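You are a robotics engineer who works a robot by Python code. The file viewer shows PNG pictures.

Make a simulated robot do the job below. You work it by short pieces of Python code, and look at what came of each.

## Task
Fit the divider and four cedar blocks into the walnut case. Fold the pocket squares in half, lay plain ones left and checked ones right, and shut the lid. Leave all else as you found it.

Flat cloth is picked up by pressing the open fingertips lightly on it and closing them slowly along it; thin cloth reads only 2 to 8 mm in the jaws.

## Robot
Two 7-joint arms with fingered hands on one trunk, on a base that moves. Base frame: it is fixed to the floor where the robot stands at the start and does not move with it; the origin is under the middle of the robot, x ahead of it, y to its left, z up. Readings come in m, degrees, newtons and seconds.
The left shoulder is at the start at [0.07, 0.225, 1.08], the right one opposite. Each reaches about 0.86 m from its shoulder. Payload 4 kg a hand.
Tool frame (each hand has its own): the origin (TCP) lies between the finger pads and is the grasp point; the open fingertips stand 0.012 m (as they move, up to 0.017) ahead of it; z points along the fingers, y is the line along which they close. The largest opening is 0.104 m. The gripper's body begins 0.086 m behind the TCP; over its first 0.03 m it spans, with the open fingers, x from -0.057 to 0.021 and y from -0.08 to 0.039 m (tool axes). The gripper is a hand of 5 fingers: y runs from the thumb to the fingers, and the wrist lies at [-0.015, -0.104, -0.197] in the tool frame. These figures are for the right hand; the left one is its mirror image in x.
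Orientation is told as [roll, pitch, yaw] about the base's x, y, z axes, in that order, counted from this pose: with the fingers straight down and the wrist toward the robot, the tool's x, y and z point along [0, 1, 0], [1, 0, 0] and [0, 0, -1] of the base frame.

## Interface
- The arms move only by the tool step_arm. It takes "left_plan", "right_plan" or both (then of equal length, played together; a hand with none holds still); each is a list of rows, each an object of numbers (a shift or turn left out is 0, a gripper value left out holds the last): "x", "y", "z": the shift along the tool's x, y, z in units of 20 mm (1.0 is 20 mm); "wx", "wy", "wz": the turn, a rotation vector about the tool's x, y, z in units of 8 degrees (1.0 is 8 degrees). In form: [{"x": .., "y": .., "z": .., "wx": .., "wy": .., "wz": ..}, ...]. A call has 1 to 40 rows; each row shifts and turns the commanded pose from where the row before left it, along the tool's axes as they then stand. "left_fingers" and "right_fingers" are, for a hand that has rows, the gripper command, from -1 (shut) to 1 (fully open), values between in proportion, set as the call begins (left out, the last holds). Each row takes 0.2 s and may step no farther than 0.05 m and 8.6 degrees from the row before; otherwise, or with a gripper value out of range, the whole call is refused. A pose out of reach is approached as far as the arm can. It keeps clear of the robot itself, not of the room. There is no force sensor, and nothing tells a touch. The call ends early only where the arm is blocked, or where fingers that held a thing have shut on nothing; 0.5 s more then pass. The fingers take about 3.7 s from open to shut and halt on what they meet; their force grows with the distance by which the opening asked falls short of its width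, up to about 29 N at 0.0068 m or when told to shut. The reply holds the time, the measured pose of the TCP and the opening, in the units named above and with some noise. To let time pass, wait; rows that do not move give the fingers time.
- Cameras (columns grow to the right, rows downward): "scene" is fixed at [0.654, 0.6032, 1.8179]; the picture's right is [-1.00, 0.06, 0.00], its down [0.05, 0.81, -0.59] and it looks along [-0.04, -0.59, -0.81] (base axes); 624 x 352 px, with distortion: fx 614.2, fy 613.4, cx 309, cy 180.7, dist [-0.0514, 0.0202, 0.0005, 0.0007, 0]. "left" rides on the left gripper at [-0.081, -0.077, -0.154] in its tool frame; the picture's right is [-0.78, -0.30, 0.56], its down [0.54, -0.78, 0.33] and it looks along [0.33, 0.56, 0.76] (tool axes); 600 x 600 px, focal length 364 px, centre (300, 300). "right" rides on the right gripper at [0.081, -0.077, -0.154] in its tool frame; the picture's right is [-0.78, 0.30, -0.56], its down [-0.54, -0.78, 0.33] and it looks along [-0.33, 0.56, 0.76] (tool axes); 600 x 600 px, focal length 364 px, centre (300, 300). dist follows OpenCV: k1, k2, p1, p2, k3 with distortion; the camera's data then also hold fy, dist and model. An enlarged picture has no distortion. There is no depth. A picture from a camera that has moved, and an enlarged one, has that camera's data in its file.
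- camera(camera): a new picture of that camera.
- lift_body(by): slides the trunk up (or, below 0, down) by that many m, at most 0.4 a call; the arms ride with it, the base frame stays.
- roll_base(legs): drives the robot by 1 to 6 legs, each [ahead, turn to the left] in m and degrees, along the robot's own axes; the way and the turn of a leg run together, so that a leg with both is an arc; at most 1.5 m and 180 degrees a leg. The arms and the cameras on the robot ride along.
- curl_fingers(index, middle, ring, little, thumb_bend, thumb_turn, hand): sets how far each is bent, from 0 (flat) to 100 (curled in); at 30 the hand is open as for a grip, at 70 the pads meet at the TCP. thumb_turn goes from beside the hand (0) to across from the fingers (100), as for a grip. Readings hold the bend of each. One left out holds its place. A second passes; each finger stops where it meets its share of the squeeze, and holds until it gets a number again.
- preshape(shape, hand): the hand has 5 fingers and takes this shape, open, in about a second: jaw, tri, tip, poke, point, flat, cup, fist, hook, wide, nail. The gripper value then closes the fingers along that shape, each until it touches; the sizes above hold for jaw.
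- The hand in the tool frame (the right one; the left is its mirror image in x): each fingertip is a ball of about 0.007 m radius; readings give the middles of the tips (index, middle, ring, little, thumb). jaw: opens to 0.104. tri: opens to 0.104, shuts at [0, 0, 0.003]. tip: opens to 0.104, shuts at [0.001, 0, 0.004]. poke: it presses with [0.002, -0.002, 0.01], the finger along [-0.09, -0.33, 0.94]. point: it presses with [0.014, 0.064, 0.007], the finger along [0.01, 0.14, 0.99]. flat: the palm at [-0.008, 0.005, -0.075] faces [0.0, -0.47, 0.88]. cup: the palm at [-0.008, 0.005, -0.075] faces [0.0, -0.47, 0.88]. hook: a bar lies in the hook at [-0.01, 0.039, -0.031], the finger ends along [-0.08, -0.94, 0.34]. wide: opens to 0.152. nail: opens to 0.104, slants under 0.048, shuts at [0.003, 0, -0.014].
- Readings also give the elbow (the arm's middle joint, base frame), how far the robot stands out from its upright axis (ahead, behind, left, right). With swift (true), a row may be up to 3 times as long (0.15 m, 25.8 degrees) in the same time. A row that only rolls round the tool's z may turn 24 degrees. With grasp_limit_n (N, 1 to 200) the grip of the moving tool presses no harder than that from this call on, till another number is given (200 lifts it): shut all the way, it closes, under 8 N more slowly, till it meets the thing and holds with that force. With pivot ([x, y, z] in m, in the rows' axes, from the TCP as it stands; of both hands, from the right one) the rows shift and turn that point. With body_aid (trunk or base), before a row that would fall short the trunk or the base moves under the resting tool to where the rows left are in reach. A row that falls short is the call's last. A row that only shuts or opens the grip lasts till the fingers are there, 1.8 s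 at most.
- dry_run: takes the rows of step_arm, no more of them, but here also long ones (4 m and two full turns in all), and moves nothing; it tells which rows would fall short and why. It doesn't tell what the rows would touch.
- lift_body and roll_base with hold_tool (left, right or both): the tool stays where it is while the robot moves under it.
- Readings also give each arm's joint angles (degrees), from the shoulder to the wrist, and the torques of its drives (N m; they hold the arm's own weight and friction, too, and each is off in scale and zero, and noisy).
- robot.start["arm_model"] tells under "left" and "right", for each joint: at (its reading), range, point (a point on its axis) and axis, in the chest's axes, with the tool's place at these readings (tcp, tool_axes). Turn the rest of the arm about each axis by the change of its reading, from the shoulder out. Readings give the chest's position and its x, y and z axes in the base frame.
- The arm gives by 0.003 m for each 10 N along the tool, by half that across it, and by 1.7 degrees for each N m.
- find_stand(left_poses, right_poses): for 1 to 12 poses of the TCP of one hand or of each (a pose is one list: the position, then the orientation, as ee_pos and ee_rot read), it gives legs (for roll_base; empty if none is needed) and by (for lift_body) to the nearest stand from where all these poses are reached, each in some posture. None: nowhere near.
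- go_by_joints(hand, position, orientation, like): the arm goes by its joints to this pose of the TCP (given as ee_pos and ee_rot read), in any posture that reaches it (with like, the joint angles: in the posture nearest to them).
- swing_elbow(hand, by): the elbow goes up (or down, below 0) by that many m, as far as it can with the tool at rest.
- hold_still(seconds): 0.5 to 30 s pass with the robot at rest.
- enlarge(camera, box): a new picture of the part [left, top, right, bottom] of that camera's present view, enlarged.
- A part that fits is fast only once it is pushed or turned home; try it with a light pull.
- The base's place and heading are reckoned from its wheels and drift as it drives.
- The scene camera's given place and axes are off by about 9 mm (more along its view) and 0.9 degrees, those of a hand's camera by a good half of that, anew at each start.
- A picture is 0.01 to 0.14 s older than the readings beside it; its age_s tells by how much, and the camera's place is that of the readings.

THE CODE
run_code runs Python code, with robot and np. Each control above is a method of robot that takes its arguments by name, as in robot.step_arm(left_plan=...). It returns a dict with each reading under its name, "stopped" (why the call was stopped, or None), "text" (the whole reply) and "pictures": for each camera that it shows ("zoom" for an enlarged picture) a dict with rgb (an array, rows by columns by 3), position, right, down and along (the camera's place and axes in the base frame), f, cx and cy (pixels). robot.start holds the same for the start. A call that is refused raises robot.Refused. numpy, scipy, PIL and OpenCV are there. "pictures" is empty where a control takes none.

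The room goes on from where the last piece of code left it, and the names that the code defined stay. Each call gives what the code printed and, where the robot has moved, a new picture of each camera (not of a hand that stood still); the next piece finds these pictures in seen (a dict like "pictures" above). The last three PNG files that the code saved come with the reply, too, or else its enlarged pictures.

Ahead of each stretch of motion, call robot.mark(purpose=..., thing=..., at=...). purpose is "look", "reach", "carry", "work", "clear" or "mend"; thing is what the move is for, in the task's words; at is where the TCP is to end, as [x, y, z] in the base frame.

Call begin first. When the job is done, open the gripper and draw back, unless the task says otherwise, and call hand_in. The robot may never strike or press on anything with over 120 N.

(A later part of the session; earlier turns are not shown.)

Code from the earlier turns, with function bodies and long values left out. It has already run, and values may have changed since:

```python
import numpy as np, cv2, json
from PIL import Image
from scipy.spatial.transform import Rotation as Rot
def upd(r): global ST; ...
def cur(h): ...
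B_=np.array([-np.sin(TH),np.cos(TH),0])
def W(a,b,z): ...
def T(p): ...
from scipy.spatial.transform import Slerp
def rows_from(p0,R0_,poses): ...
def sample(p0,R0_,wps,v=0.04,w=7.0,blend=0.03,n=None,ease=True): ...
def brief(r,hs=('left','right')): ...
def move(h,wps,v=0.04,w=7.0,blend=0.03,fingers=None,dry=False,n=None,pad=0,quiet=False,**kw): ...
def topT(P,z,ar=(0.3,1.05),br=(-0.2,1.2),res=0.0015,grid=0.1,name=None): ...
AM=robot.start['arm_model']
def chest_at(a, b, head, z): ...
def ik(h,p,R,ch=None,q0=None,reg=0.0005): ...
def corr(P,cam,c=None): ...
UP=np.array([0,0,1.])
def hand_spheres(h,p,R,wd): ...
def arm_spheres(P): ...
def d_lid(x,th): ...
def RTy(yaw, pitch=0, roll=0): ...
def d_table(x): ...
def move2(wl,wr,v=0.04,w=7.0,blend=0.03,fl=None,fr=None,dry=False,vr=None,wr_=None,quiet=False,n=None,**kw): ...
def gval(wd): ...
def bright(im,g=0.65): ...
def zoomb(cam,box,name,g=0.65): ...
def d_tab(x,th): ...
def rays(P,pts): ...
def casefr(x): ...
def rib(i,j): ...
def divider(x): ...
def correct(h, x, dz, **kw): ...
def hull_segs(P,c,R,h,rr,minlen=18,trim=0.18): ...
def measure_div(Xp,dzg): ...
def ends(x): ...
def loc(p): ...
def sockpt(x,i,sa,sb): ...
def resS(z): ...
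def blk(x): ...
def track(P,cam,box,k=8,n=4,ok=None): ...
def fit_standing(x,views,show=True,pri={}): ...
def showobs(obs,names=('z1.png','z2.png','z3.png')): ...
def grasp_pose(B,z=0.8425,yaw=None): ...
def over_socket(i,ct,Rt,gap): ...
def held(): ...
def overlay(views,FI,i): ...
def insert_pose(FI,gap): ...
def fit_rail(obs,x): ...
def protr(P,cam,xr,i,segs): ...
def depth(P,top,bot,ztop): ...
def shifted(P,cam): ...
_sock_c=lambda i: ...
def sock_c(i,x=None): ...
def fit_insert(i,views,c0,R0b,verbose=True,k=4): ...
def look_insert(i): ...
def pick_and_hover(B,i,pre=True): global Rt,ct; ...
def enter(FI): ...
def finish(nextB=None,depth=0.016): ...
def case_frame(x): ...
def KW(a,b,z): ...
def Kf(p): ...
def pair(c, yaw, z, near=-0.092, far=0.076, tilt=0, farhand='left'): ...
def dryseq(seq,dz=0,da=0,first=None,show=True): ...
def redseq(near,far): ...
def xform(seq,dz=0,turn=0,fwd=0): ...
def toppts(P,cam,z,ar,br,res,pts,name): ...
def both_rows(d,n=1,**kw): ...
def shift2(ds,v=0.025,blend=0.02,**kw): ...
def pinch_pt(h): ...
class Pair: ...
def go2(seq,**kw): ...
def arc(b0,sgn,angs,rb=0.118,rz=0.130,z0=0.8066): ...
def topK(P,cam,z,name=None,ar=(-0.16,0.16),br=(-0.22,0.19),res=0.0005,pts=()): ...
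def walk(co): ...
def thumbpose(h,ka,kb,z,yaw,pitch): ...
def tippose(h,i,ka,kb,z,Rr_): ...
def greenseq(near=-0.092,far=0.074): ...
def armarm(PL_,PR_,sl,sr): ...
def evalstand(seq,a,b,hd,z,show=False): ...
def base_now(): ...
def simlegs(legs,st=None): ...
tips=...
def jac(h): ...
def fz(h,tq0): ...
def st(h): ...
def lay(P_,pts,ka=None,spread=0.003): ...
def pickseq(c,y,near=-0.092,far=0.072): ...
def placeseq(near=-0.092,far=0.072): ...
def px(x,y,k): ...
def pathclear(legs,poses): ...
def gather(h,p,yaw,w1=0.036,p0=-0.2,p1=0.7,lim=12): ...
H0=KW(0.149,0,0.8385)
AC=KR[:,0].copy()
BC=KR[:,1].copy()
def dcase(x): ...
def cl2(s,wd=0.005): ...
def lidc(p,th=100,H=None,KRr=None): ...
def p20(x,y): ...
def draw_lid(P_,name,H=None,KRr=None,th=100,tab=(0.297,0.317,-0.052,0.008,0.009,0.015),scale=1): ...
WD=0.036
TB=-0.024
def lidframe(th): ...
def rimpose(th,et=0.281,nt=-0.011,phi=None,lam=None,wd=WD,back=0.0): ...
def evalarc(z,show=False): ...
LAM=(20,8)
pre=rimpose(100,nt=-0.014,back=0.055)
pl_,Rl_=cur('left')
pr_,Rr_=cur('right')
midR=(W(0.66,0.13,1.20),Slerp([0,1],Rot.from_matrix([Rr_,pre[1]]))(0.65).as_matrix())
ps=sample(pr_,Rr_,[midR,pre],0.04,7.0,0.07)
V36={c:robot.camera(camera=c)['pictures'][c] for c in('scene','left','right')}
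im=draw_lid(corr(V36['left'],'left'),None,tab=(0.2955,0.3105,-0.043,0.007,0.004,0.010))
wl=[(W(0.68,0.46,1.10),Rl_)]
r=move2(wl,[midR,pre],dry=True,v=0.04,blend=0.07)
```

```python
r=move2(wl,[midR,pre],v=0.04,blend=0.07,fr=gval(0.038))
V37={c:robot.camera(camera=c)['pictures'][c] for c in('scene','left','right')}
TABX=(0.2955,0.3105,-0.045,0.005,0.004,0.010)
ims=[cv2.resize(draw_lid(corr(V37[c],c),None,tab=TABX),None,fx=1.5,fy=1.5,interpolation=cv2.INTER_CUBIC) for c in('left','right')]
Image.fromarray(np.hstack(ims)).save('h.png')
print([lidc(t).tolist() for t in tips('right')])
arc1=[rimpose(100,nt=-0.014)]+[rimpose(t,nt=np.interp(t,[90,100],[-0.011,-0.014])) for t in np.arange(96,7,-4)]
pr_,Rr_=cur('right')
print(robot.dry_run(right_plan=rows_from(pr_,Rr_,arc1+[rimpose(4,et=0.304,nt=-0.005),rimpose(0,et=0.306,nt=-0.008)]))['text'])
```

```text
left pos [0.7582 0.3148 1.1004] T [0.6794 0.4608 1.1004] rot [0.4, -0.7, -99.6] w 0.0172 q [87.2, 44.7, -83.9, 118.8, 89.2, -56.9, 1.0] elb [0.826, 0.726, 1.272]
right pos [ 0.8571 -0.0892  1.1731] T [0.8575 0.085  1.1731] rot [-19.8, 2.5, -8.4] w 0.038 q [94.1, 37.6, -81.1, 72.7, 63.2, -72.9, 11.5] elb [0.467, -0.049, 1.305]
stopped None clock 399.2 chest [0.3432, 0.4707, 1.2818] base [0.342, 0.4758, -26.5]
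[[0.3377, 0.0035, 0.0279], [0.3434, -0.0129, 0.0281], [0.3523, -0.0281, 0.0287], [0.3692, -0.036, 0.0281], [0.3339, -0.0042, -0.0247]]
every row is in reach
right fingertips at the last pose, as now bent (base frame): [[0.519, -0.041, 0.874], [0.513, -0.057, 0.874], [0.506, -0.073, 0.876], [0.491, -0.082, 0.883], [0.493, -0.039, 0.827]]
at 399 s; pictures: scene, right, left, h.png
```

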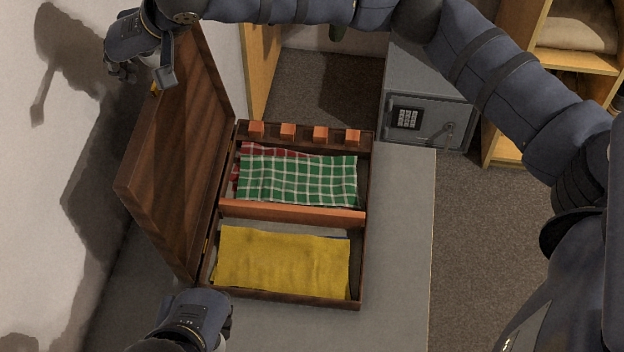

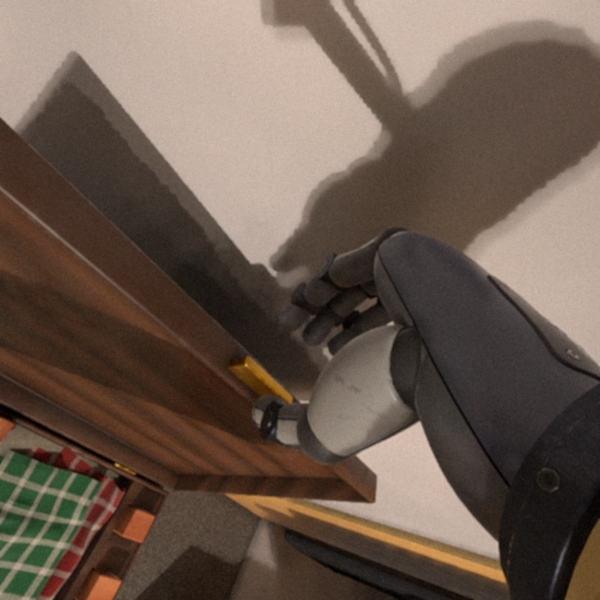

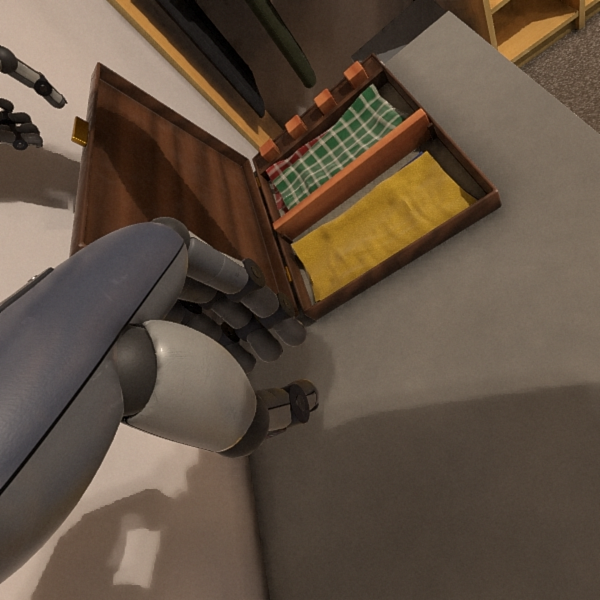

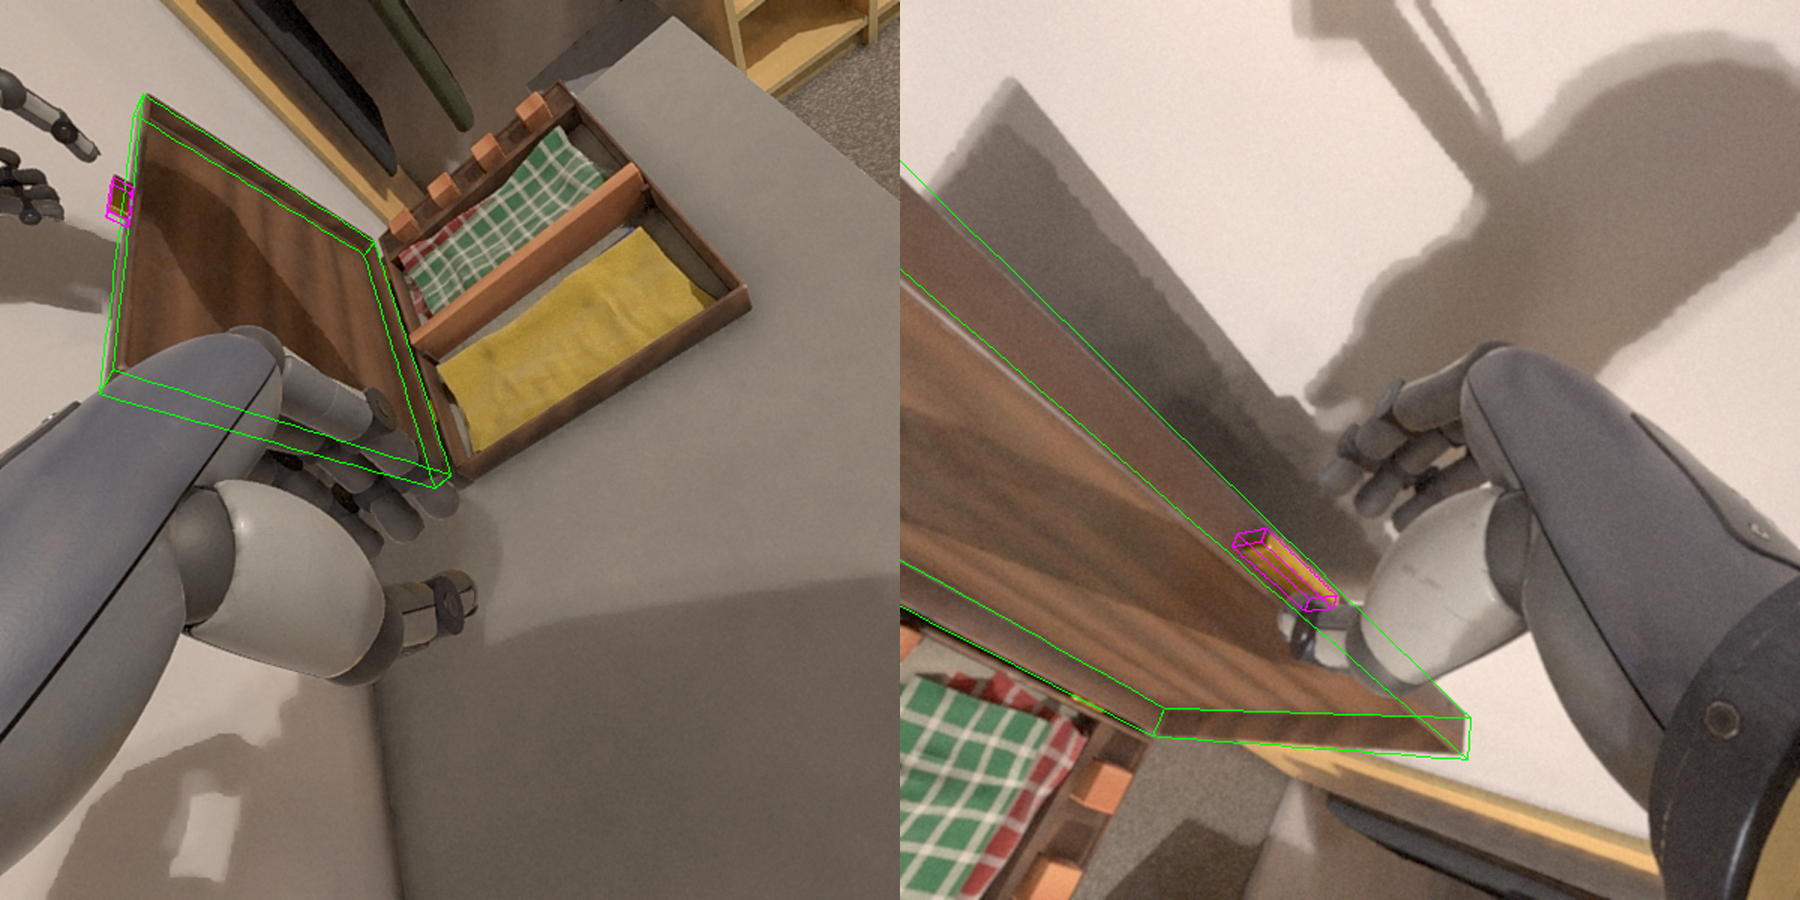

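```python
r=move('right',[rimpose(100,nt=-0.009,back=0.028),rimpose(100,nt=-0.0135)],v=0.014,blend=0.01,quiet=True)
print([lidc(t).tolist() for t in tips('right')],r['stopped'])
robot.mark(purpose='work',thing='lid of the walnut case: shut it',at=rimpose(0,et=0.306,nt=-0.008)[0].tolist())
ths=[99,97,94,91]+list(np.arange(87.5,49,-3.5))+[47.5,46.5]
ps=[rimpose(t,nt=np.interp(t,[88,100],[-0.011,-0.0135])) for t in ths]
pr_,Rr_=cur('right')
r=upd(robot.step_arm(right_plan=rows_from(pr_,Rr_,ps)));brief(r,('right',))
V38={c:robot.camera(camera=c)['pictures'][c] for c in('scene','left','right')}
ims=[cv2.resize(draw_lid(corr(V38[c],c),None,tab=TABX,th=46.5),None,fx=1.5,fy=1.5,interpolation=cv2.INTER_CUBIC) for c in('left','right')]
Image.fromarray(np.hstack(ims)).save('h.png')
print([lidc(t,46.5).tolist() for t in tips('right')])
```

```text
[[0.2848, -0.0156, 0.0375], [0.2905, -0.0321, 0.0377], [0.2994, -0.0473, 0.0383], [0.3163, -0.0552, 0.0377], [0.2809, -0.0235, -0.0151]] None
right pos [ 0.6154 -0.0634  1.0491] T [0.6156 0.0616 1.0491] rot [-10.0, -27.5, -15.9] w 0.0384 q [62.5, 93.5, -87.2, 133.5, 0.2, -38.5, 79.5] elb [0.159, -0.058, 1.2809]
stopped None clock 404.5 chest [0.3435, 0.4707, 1.2801] base [0.342, 0.4758, -26.5]
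[[0.2655, -0.021, 0.0362], [0.2691, -0.0376, 0.0371], [0.2755, -0.0539, 0.0387], [0.2903, -0.0642, 0.0435], [0.2825, -0.0222, -0.0133]]
at 405 s; pictures: scene, right, h.png
```

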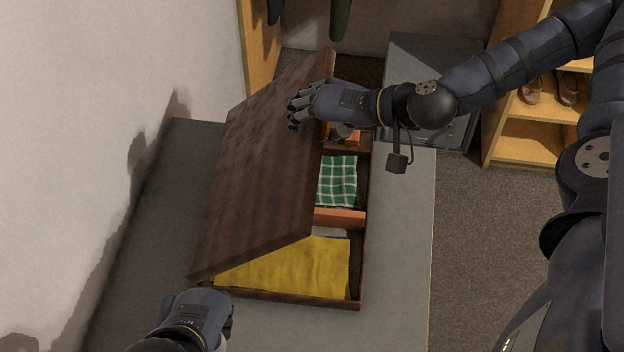

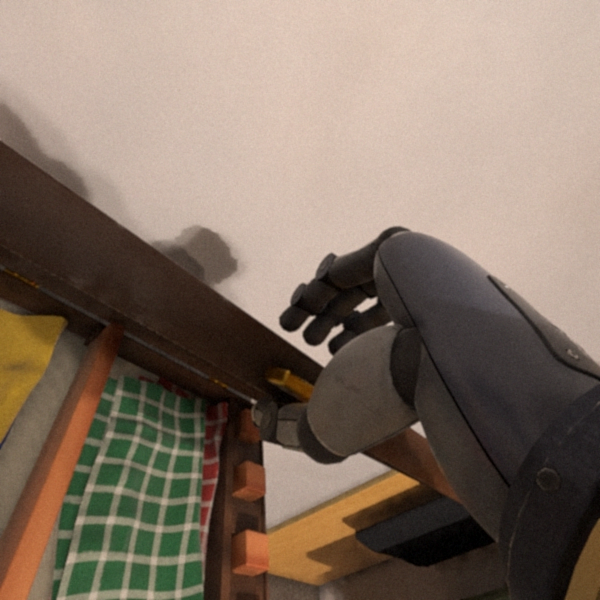

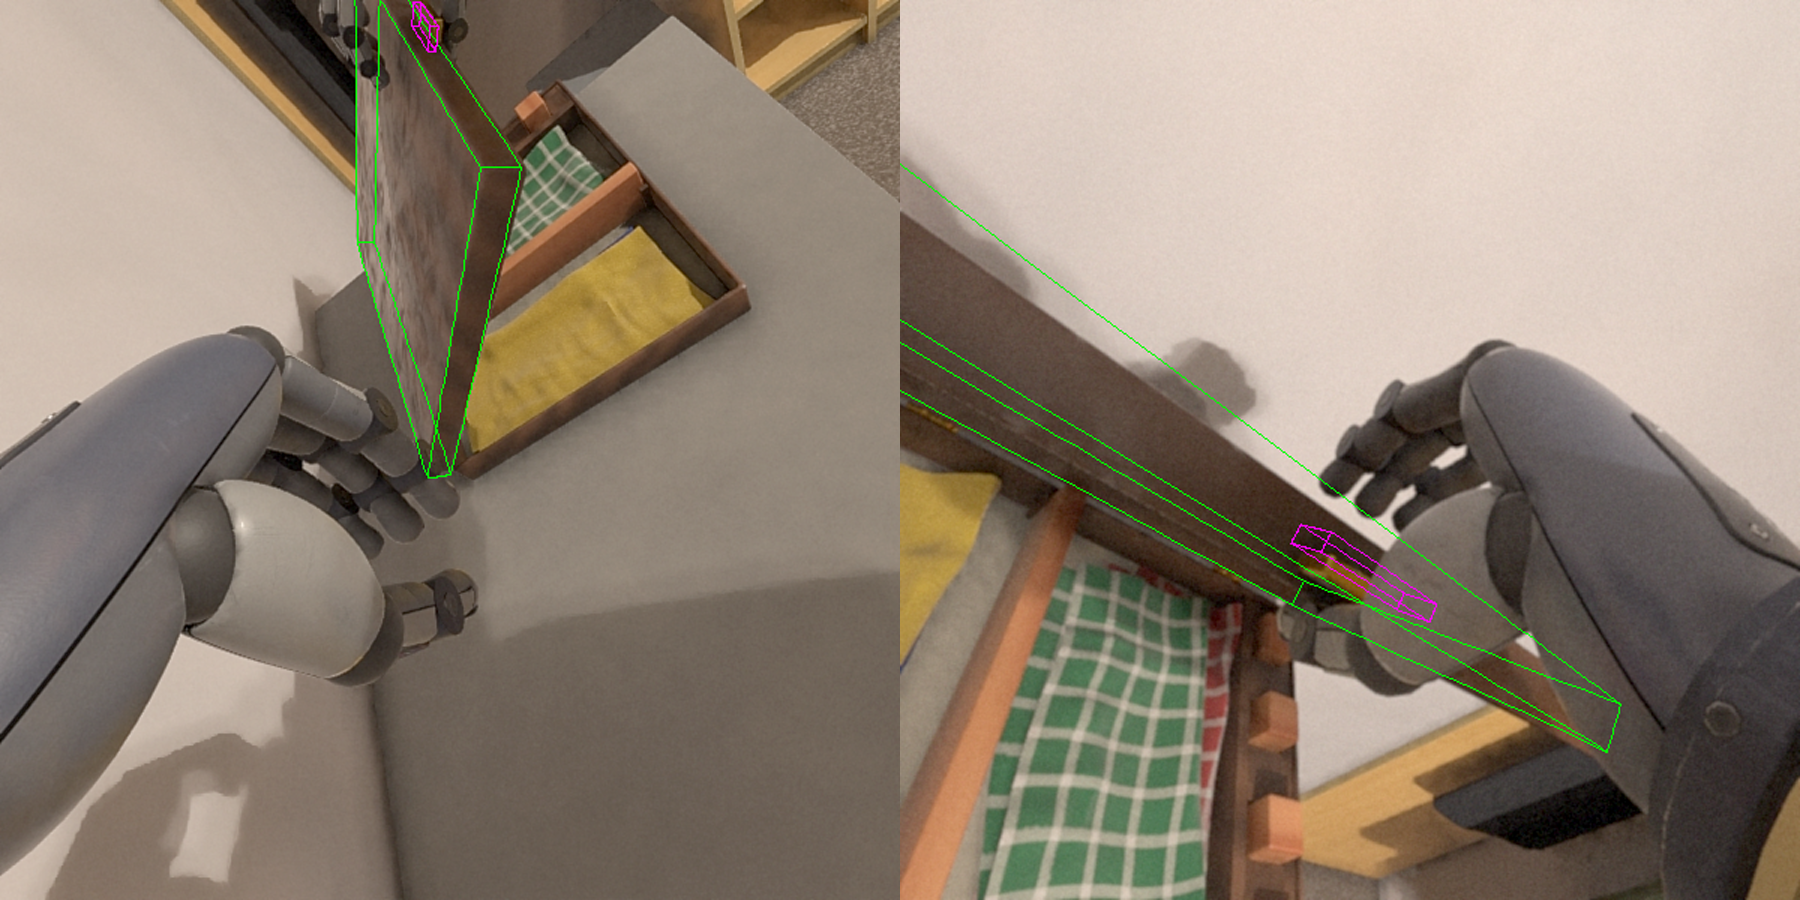

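```python
ths=[45,42.5]+list(np.arange(39.5,10,-3.2))
ps=[rimpose(t) for t in ths]+[rimpose(8.5,et=0.286,nt=-0.0105),rimpose(7,et=0.294,nt=-0.009),rimpose(6,et=0.301,nt=-0.007),rimpose(5.2,et=0.3045,nt=-0.005)]
pc,Rcmd=rimpose(46.5)
r=upd(robot.step_arm(right_plan=rows_from(pc,Rcmd,ps)));brief(r,('right',))
V39={c:robot.camera(camera=c)['pictures'][c] for c in('scene','left','right')}
ims=[cv2.resize(draw_lid(corr(V39[c],c),None,tab=TABX,th=5.2),None,fx=1.5,fy=1.5,interpolation=cv2.INTER_CUBIC) for c in('left','right')]
Image.fromarray(np.hstack(ims)).save('h.png')
print([lidc(t,5.2).tolist() for t in tips('right')])
zoomb('right',[200,300,400,500],'z1.png',0.6)
```

```text
right pos [ 0.5062 -0.0413  0.8833] T [0.5042 0.0613 0.8833] rot [-0.6, -56.6, -18.8] w 0.0382 q [40.5, 74.3, -123.3, 101.4, -86.9, -86.4, 156.1] elb [0.22, -0.069, 1.194]
stopped None clock 408.0 chest [0.3432, 0.4707, 1.2814] base [0.342, 0.4758, -26.5]
[[0.2795, -0.0201, 0.0381], [0.2814, -0.0369, 0.039], [0.286, -0.0537, 0.0412], [0.2987, -0.0654, 0.0484], [0.306, -0.0215, -0.007]]
at 408 s; pictures: scene, right, h.png, z1.png
```

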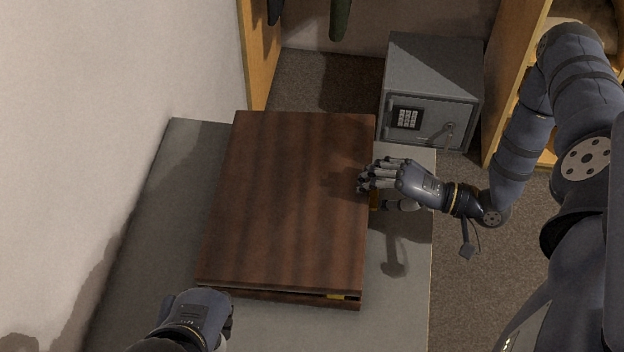

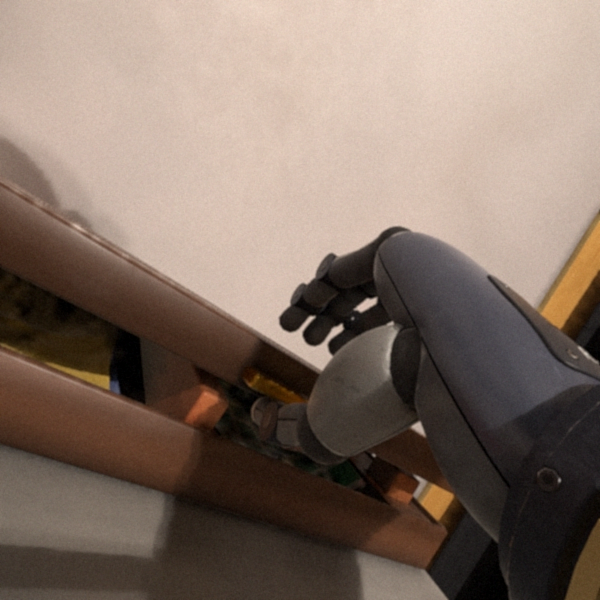

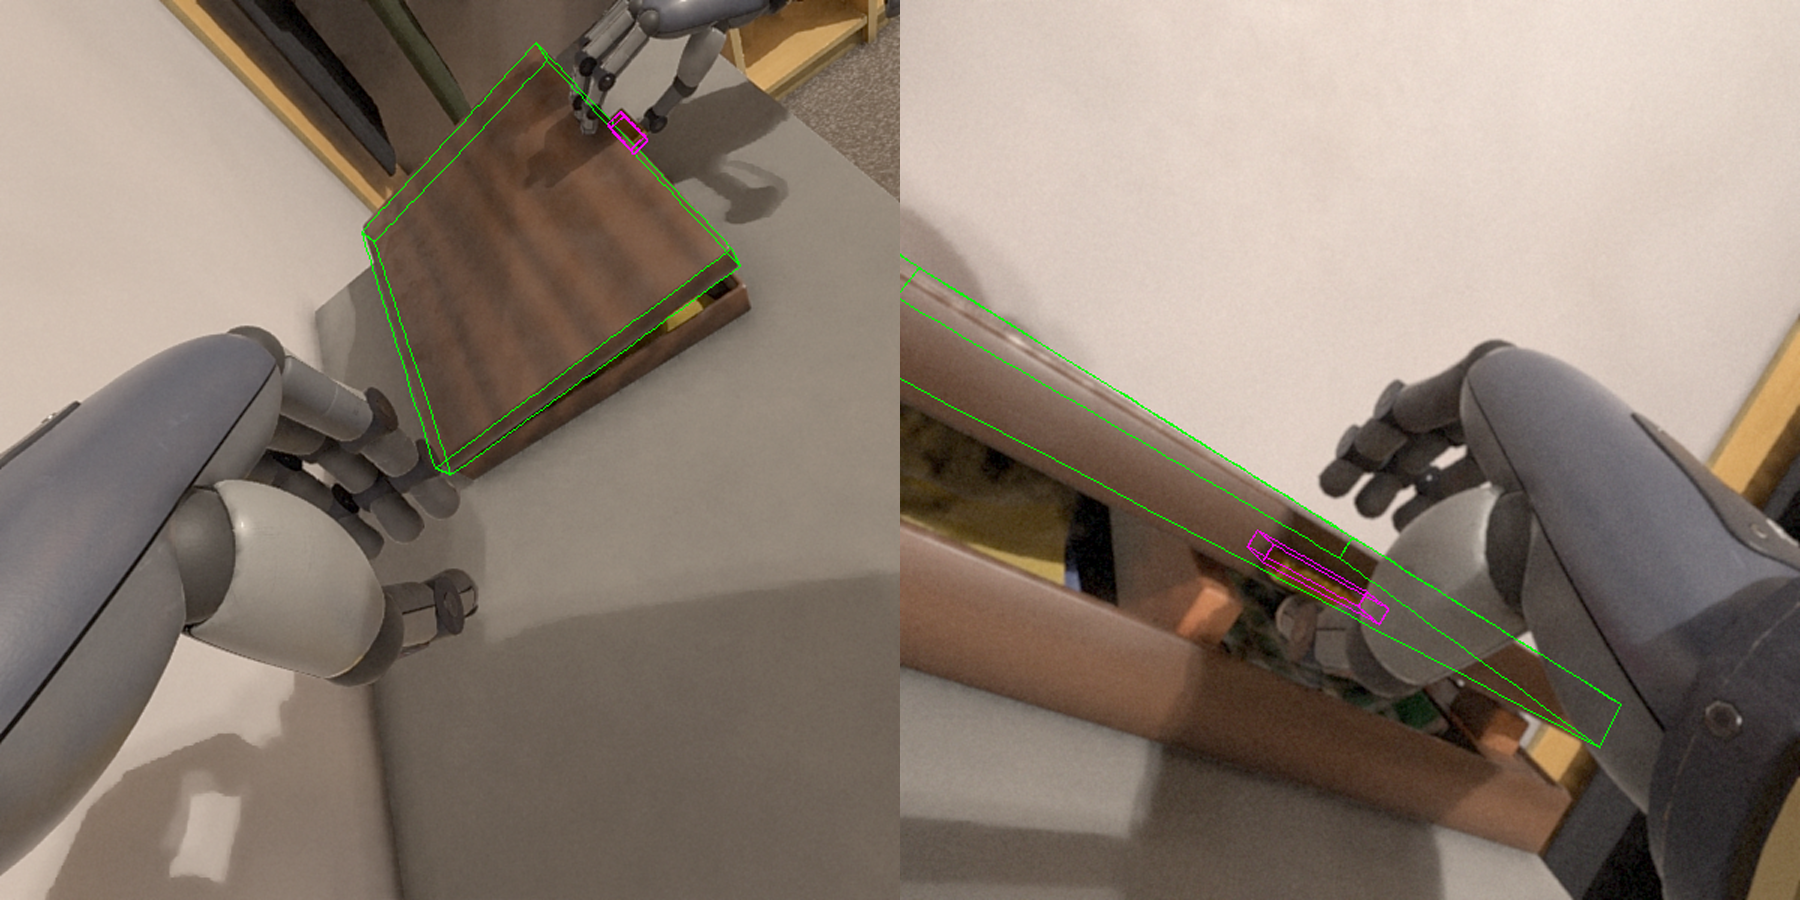

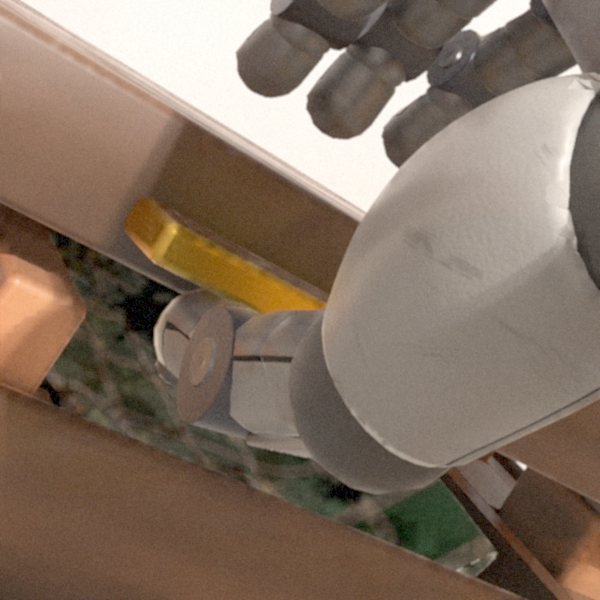

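```python
ps=[rimpose(t,et=0.3055,nt=-0.005) for t in(4.4,3.2,2.0,1.0,0.2,-0.3)]+[rimpose(-0.7,et=0.307,nt=-0.005)]
pc,Rcmd=rimpose(5.2,et=0.3045,nt=-0.005)
r=upd(robot.step_arm(right_plan=rows_from(pc,Rcmd,ps)));brief(r,('right',))
V40={c:robot.camera(camera=c)['pictures'][c] for c in('scene','left','right')}
ims=[cv2.resize(draw_lid(corr(V40[c],c),None,tab=TABX,th=0),None,fx=1.5,fy=1.5,interpolation=cv2.INTER_CUBIC) for c in('left','right')]
Image.fromarray(np.hstack(ims)).save('h.png')
print([lidc(t,0).tolist() for t in tips('right')])
zoomb('right',[150,280,390,520],'z1.png',0.6)
zoomb('scene',[180,245,380,330],'z2.png',0.6)
```

```text
right pos [ 0.5012 -0.0394  0.8535] T [0.4989 0.0622 0.8535] rot [1.1, -62.7, -20.6] w 0.0373 q [31.5, 65.8, -118.6, 89.5, -87.4, -96.0, 160.0] elb [0.238, -0.056, 1.148]
stopped None clock 409.7 chest [0.3431, 0.4708, 1.2817] base [0.342, 0.4758, -26.5]
[[0.2822, -0.0193, 0.0353], [0.2843, -0.0361, 0.0362], [0.289, -0.0529, 0.0383], [0.3019, -0.0645, 0.0453], [0.3079, -0.0205, -0.0102]]
at 410 s; pictures: scene, right, h.png, z1.png, z2.png
```

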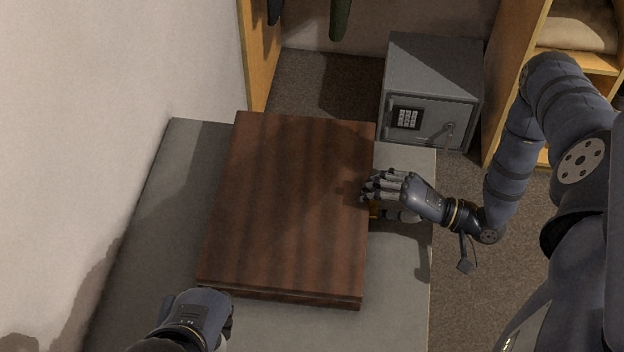

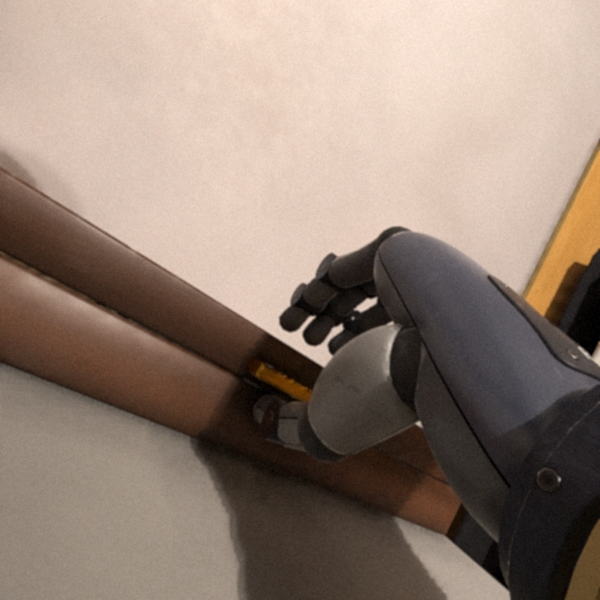

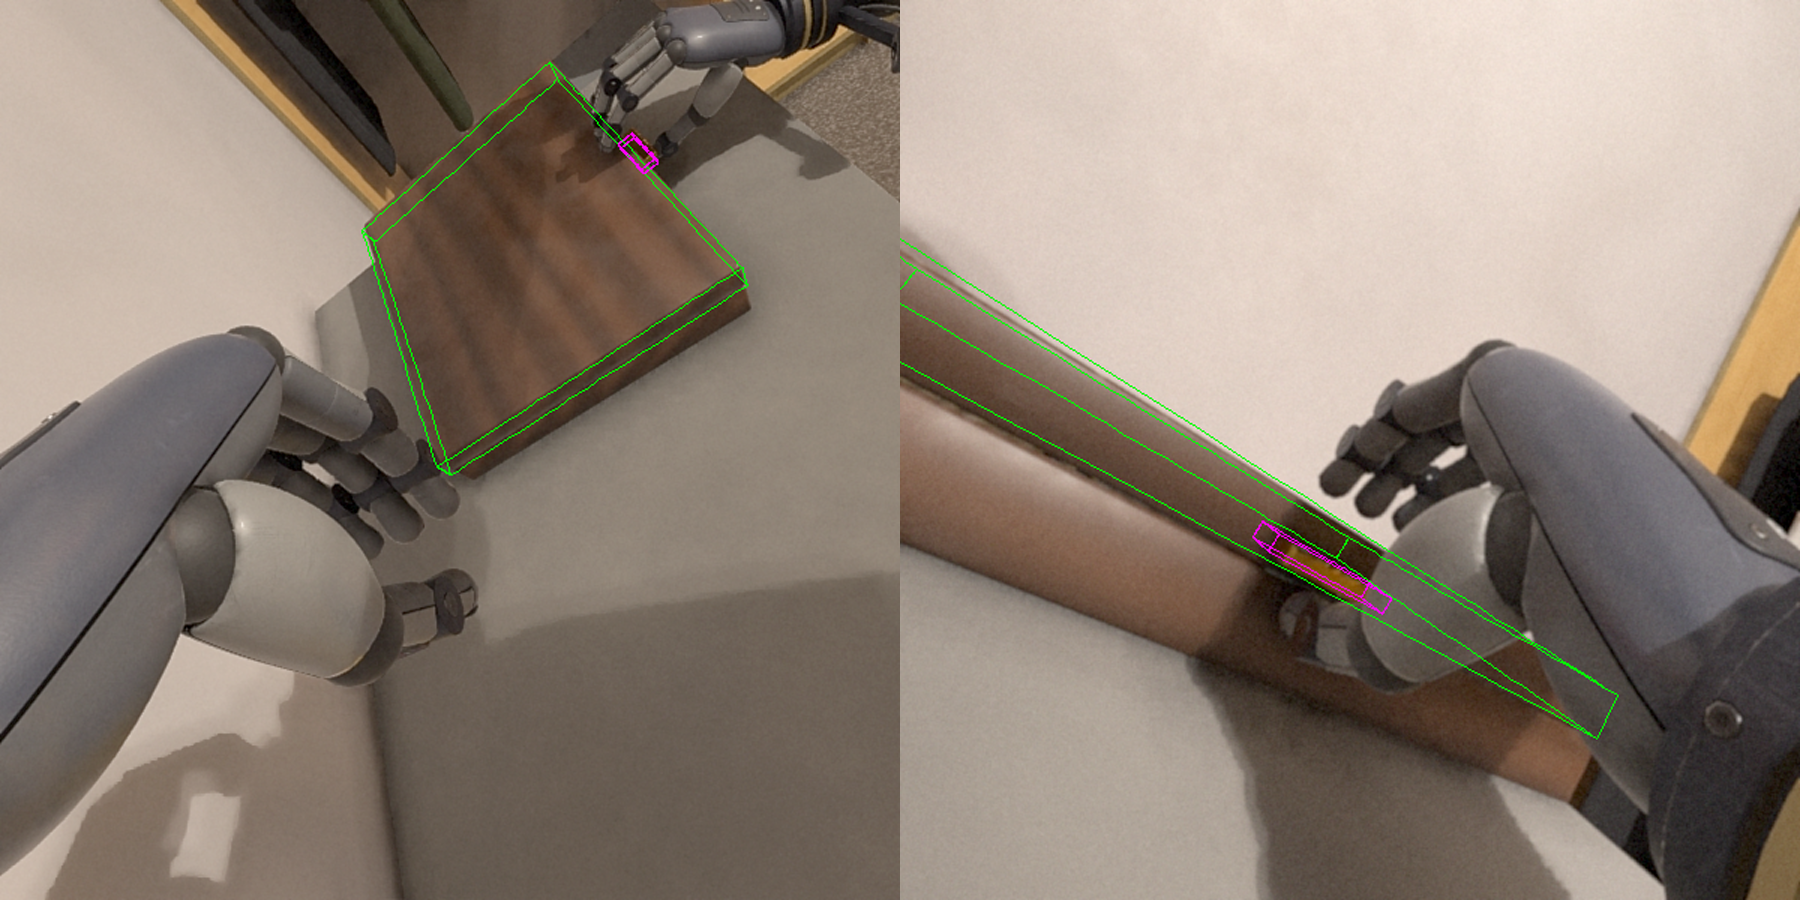

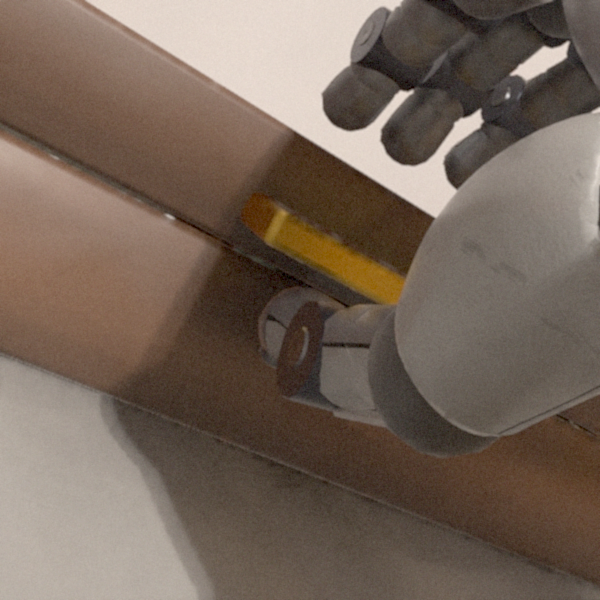

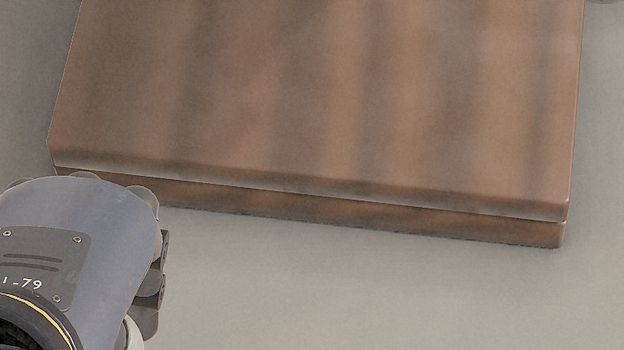

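```python
pr_,Rr_=cur('right');pl_,Rl_=cur('left')
p1=pr_-AC*0.048+UP*0.002
Rend=Rot.from_rotvec(BC*np.radians(22)).as_matrix()@Rr_
p2=pr_-AC*0.07+UP*0.15
print(Rend[:,2],Rr_[:,2])
r=move('right',[(p1,Rr_),(p2,Rend)],dry=True,v=0.03,blend=0.01)
if 'every row' in r['text']:
    robot.mark(purpose='clear',thing='lid of the walnut case',at=p2.tolist())
    r=move('right',[(p1,Rr_),(p1-AC*0.004+UP*0.02,Rr_)],v=0.022,blend=0.012,quiet=True)
    r=move2([(pl_+B_*0.03,Rl_)],[(p2,Rend)],n=14,fl=1,fr=1,grasp_limit_n=200)
V41={c:robot.camera(camera=c)['pictures'][c] for c in('scene','left','right')}
zoomb('scene',[185,255,375,325],'z2.png',0.6)
Image.fromarray(np.hstack([bright(V41['left']['rgb'],0.6),bright(V41['right']['rgb'],0.6)])).save('h.png')
```

```text
[ 0.6071 -0.2488 -0.7547] [ 0.8384 -0.2946 -0.4586]
8 every row is in reach
right fingertips at the last pose, as now bent (base frame): [[0.454, -0.027, 1.016], [0.449, -0.043, 1.018], [0.443, -0.058, 1.022], [0.431, -0.069, 1.033], [0.414, -0.021, 0.983]]
left pos [0.7648 0.344  1.0999] T [0.68   0.4908 1.0999] rot [0.4, -0.6, -99.6] w 0.0961 q [86.3, 50.2, -82.8, 121.3, 91.4, -57.3, -2.6] elb [0.816, 0.756, 1.27]
right pos [ 0.4327 -0.0256  1.0029] T [0.429  0.0619 1.0029] rot [-3.7, -41.1, -16.8] w 0.097 q [32.4, 111.5, -108.9, 132.5, -92.2, -60.3, 154.2] elb [0.111, -0.016, 1.366]
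stopped None clock 414.3 chest [0.3434, 0.4705, 1.2816] base [0.342, 0.4758, -26.5]
at 417 s; pictures: scene, right, left, z2.png, h.png
```

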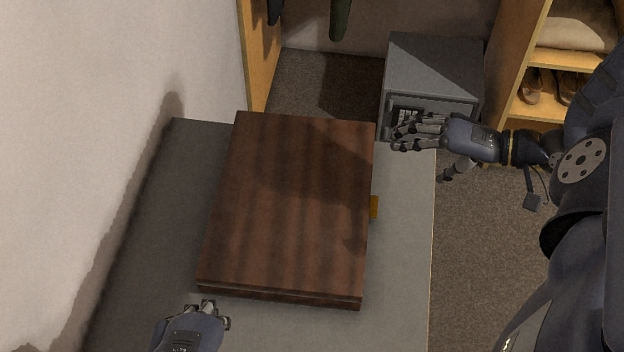

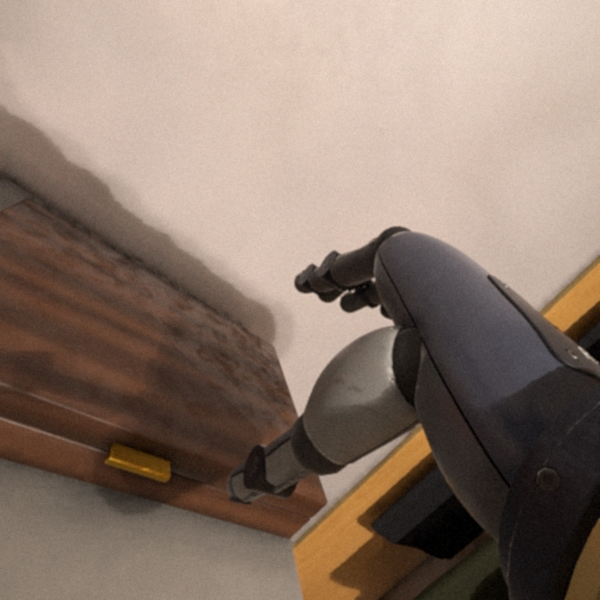

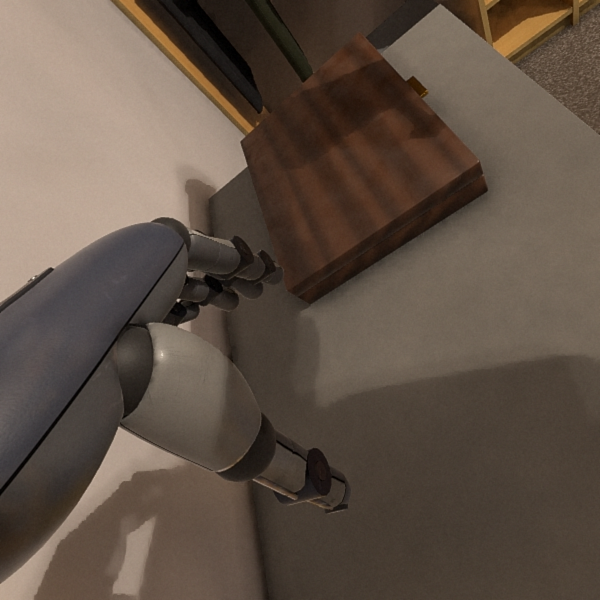

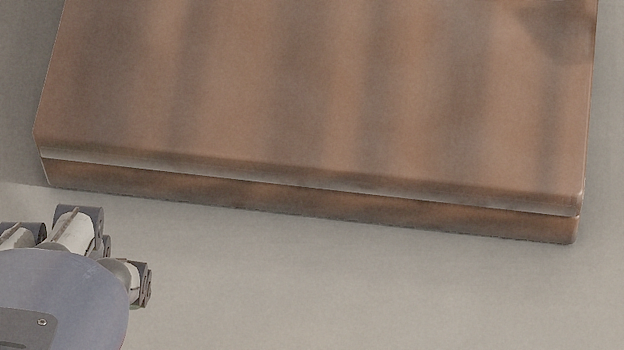

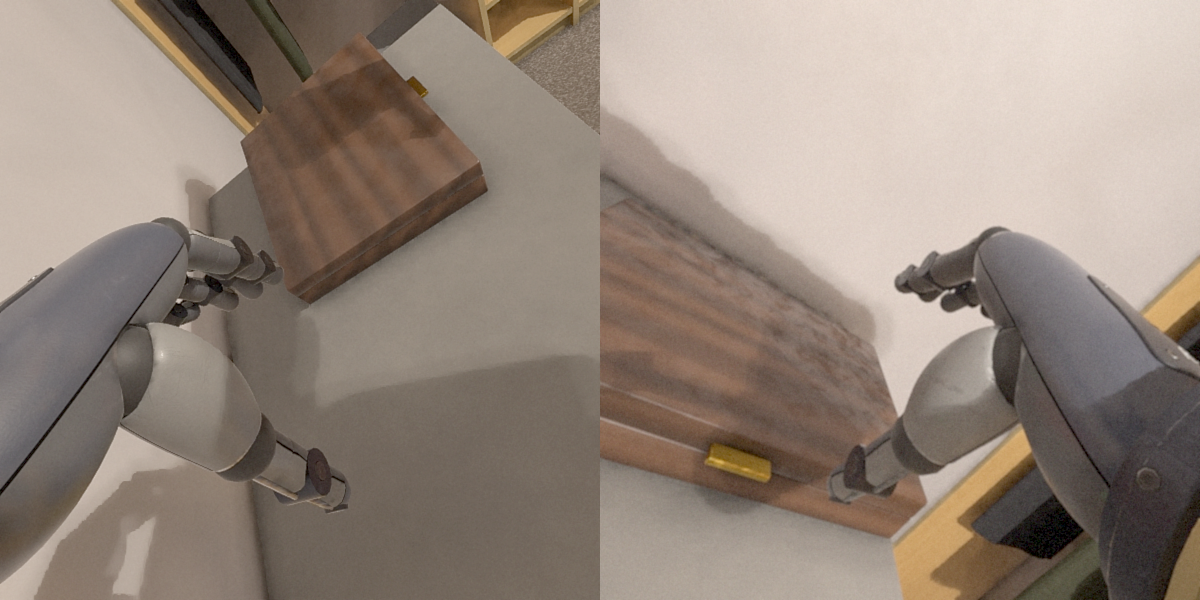

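```python
za=zoomb('left',[440,140,510,210],'z1.png',0.55);zb=zoomb('left',[275,250,345,320],'z2.png',0.55)
Image.fromarray(np.hstack([bright(za['rgb'],0.55),bright(zb['rgb'],0.55)])).save('z1.png')
s0=robot.start['pictures']['scene'];s1=V41['scene']
ims=[topT(corr(dict(s,rgb=bright(s['rgb'],0.7)),'scene'),0.802,ar=(0.35,1.0),br=(-0.25,0.45),res=0.0009,grid=0.05) for s in(s0,s1)]
Image.fromarray(np.hstack(ims)).save('t.png')
Image.fromarray(np.hstack([s0['rgb'],s1['rgb']])).save('s.png')
```

```text
at 419 s; pictures: z1.png, t.png, s.png
```

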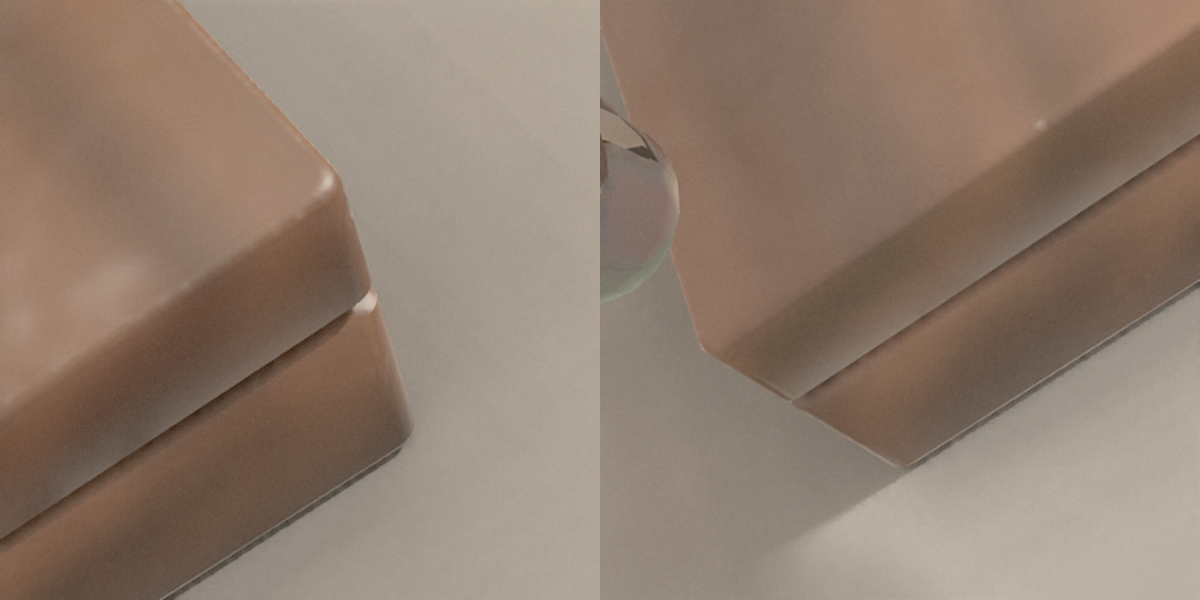

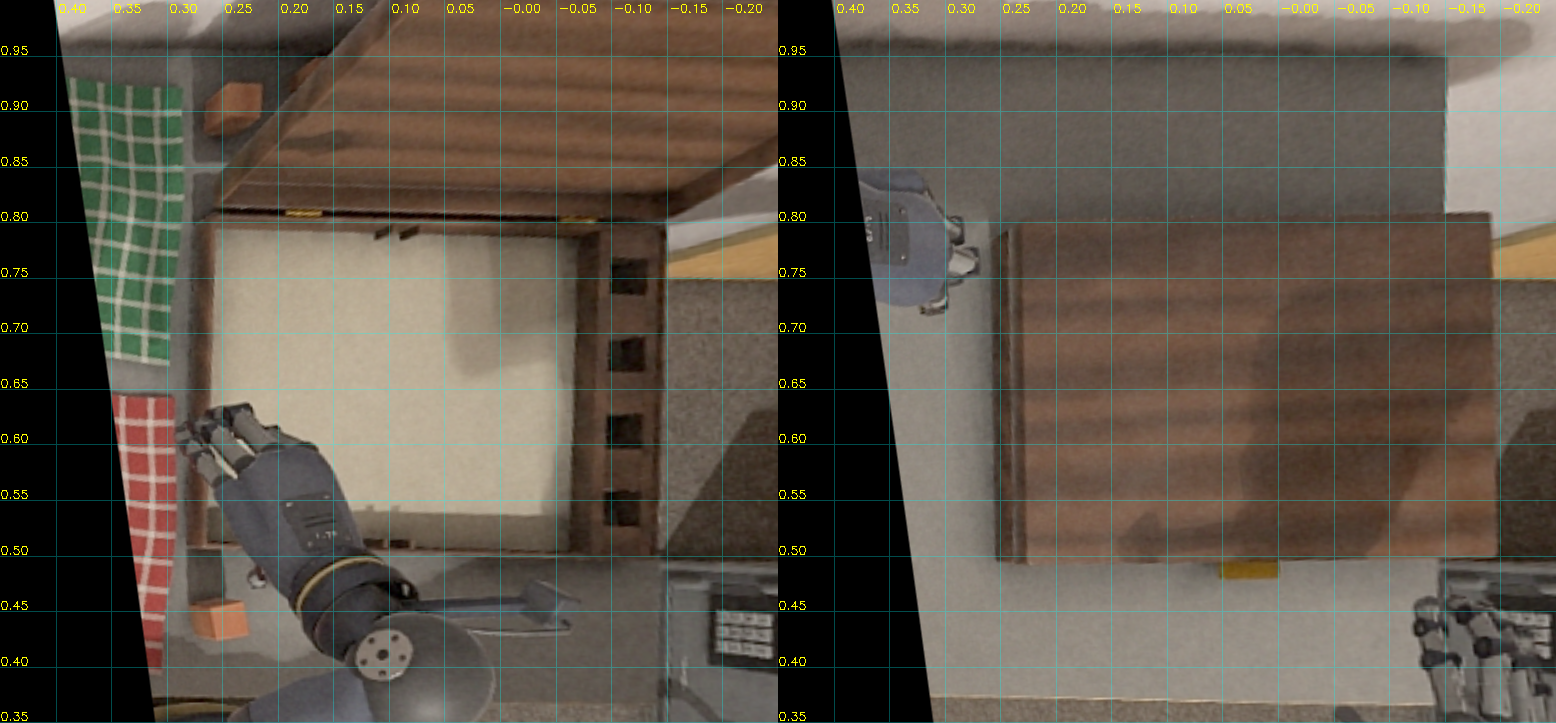

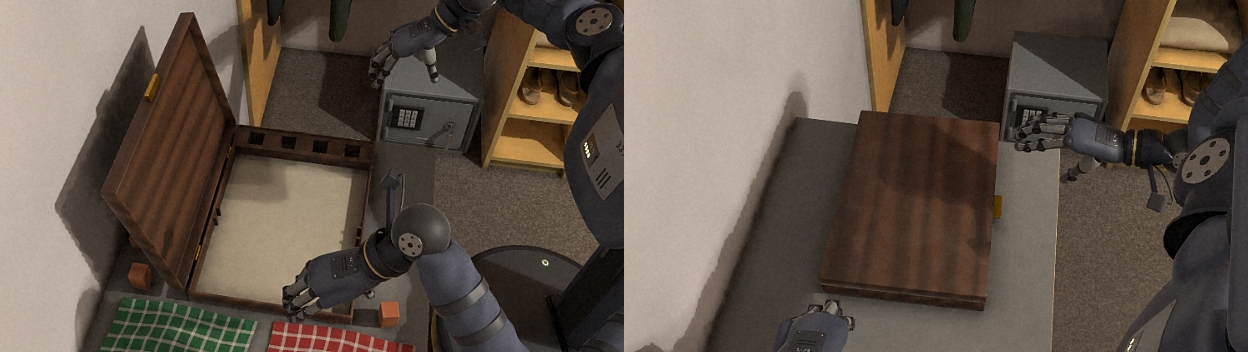

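Request:
hand_in()

```text
Handed in.
```

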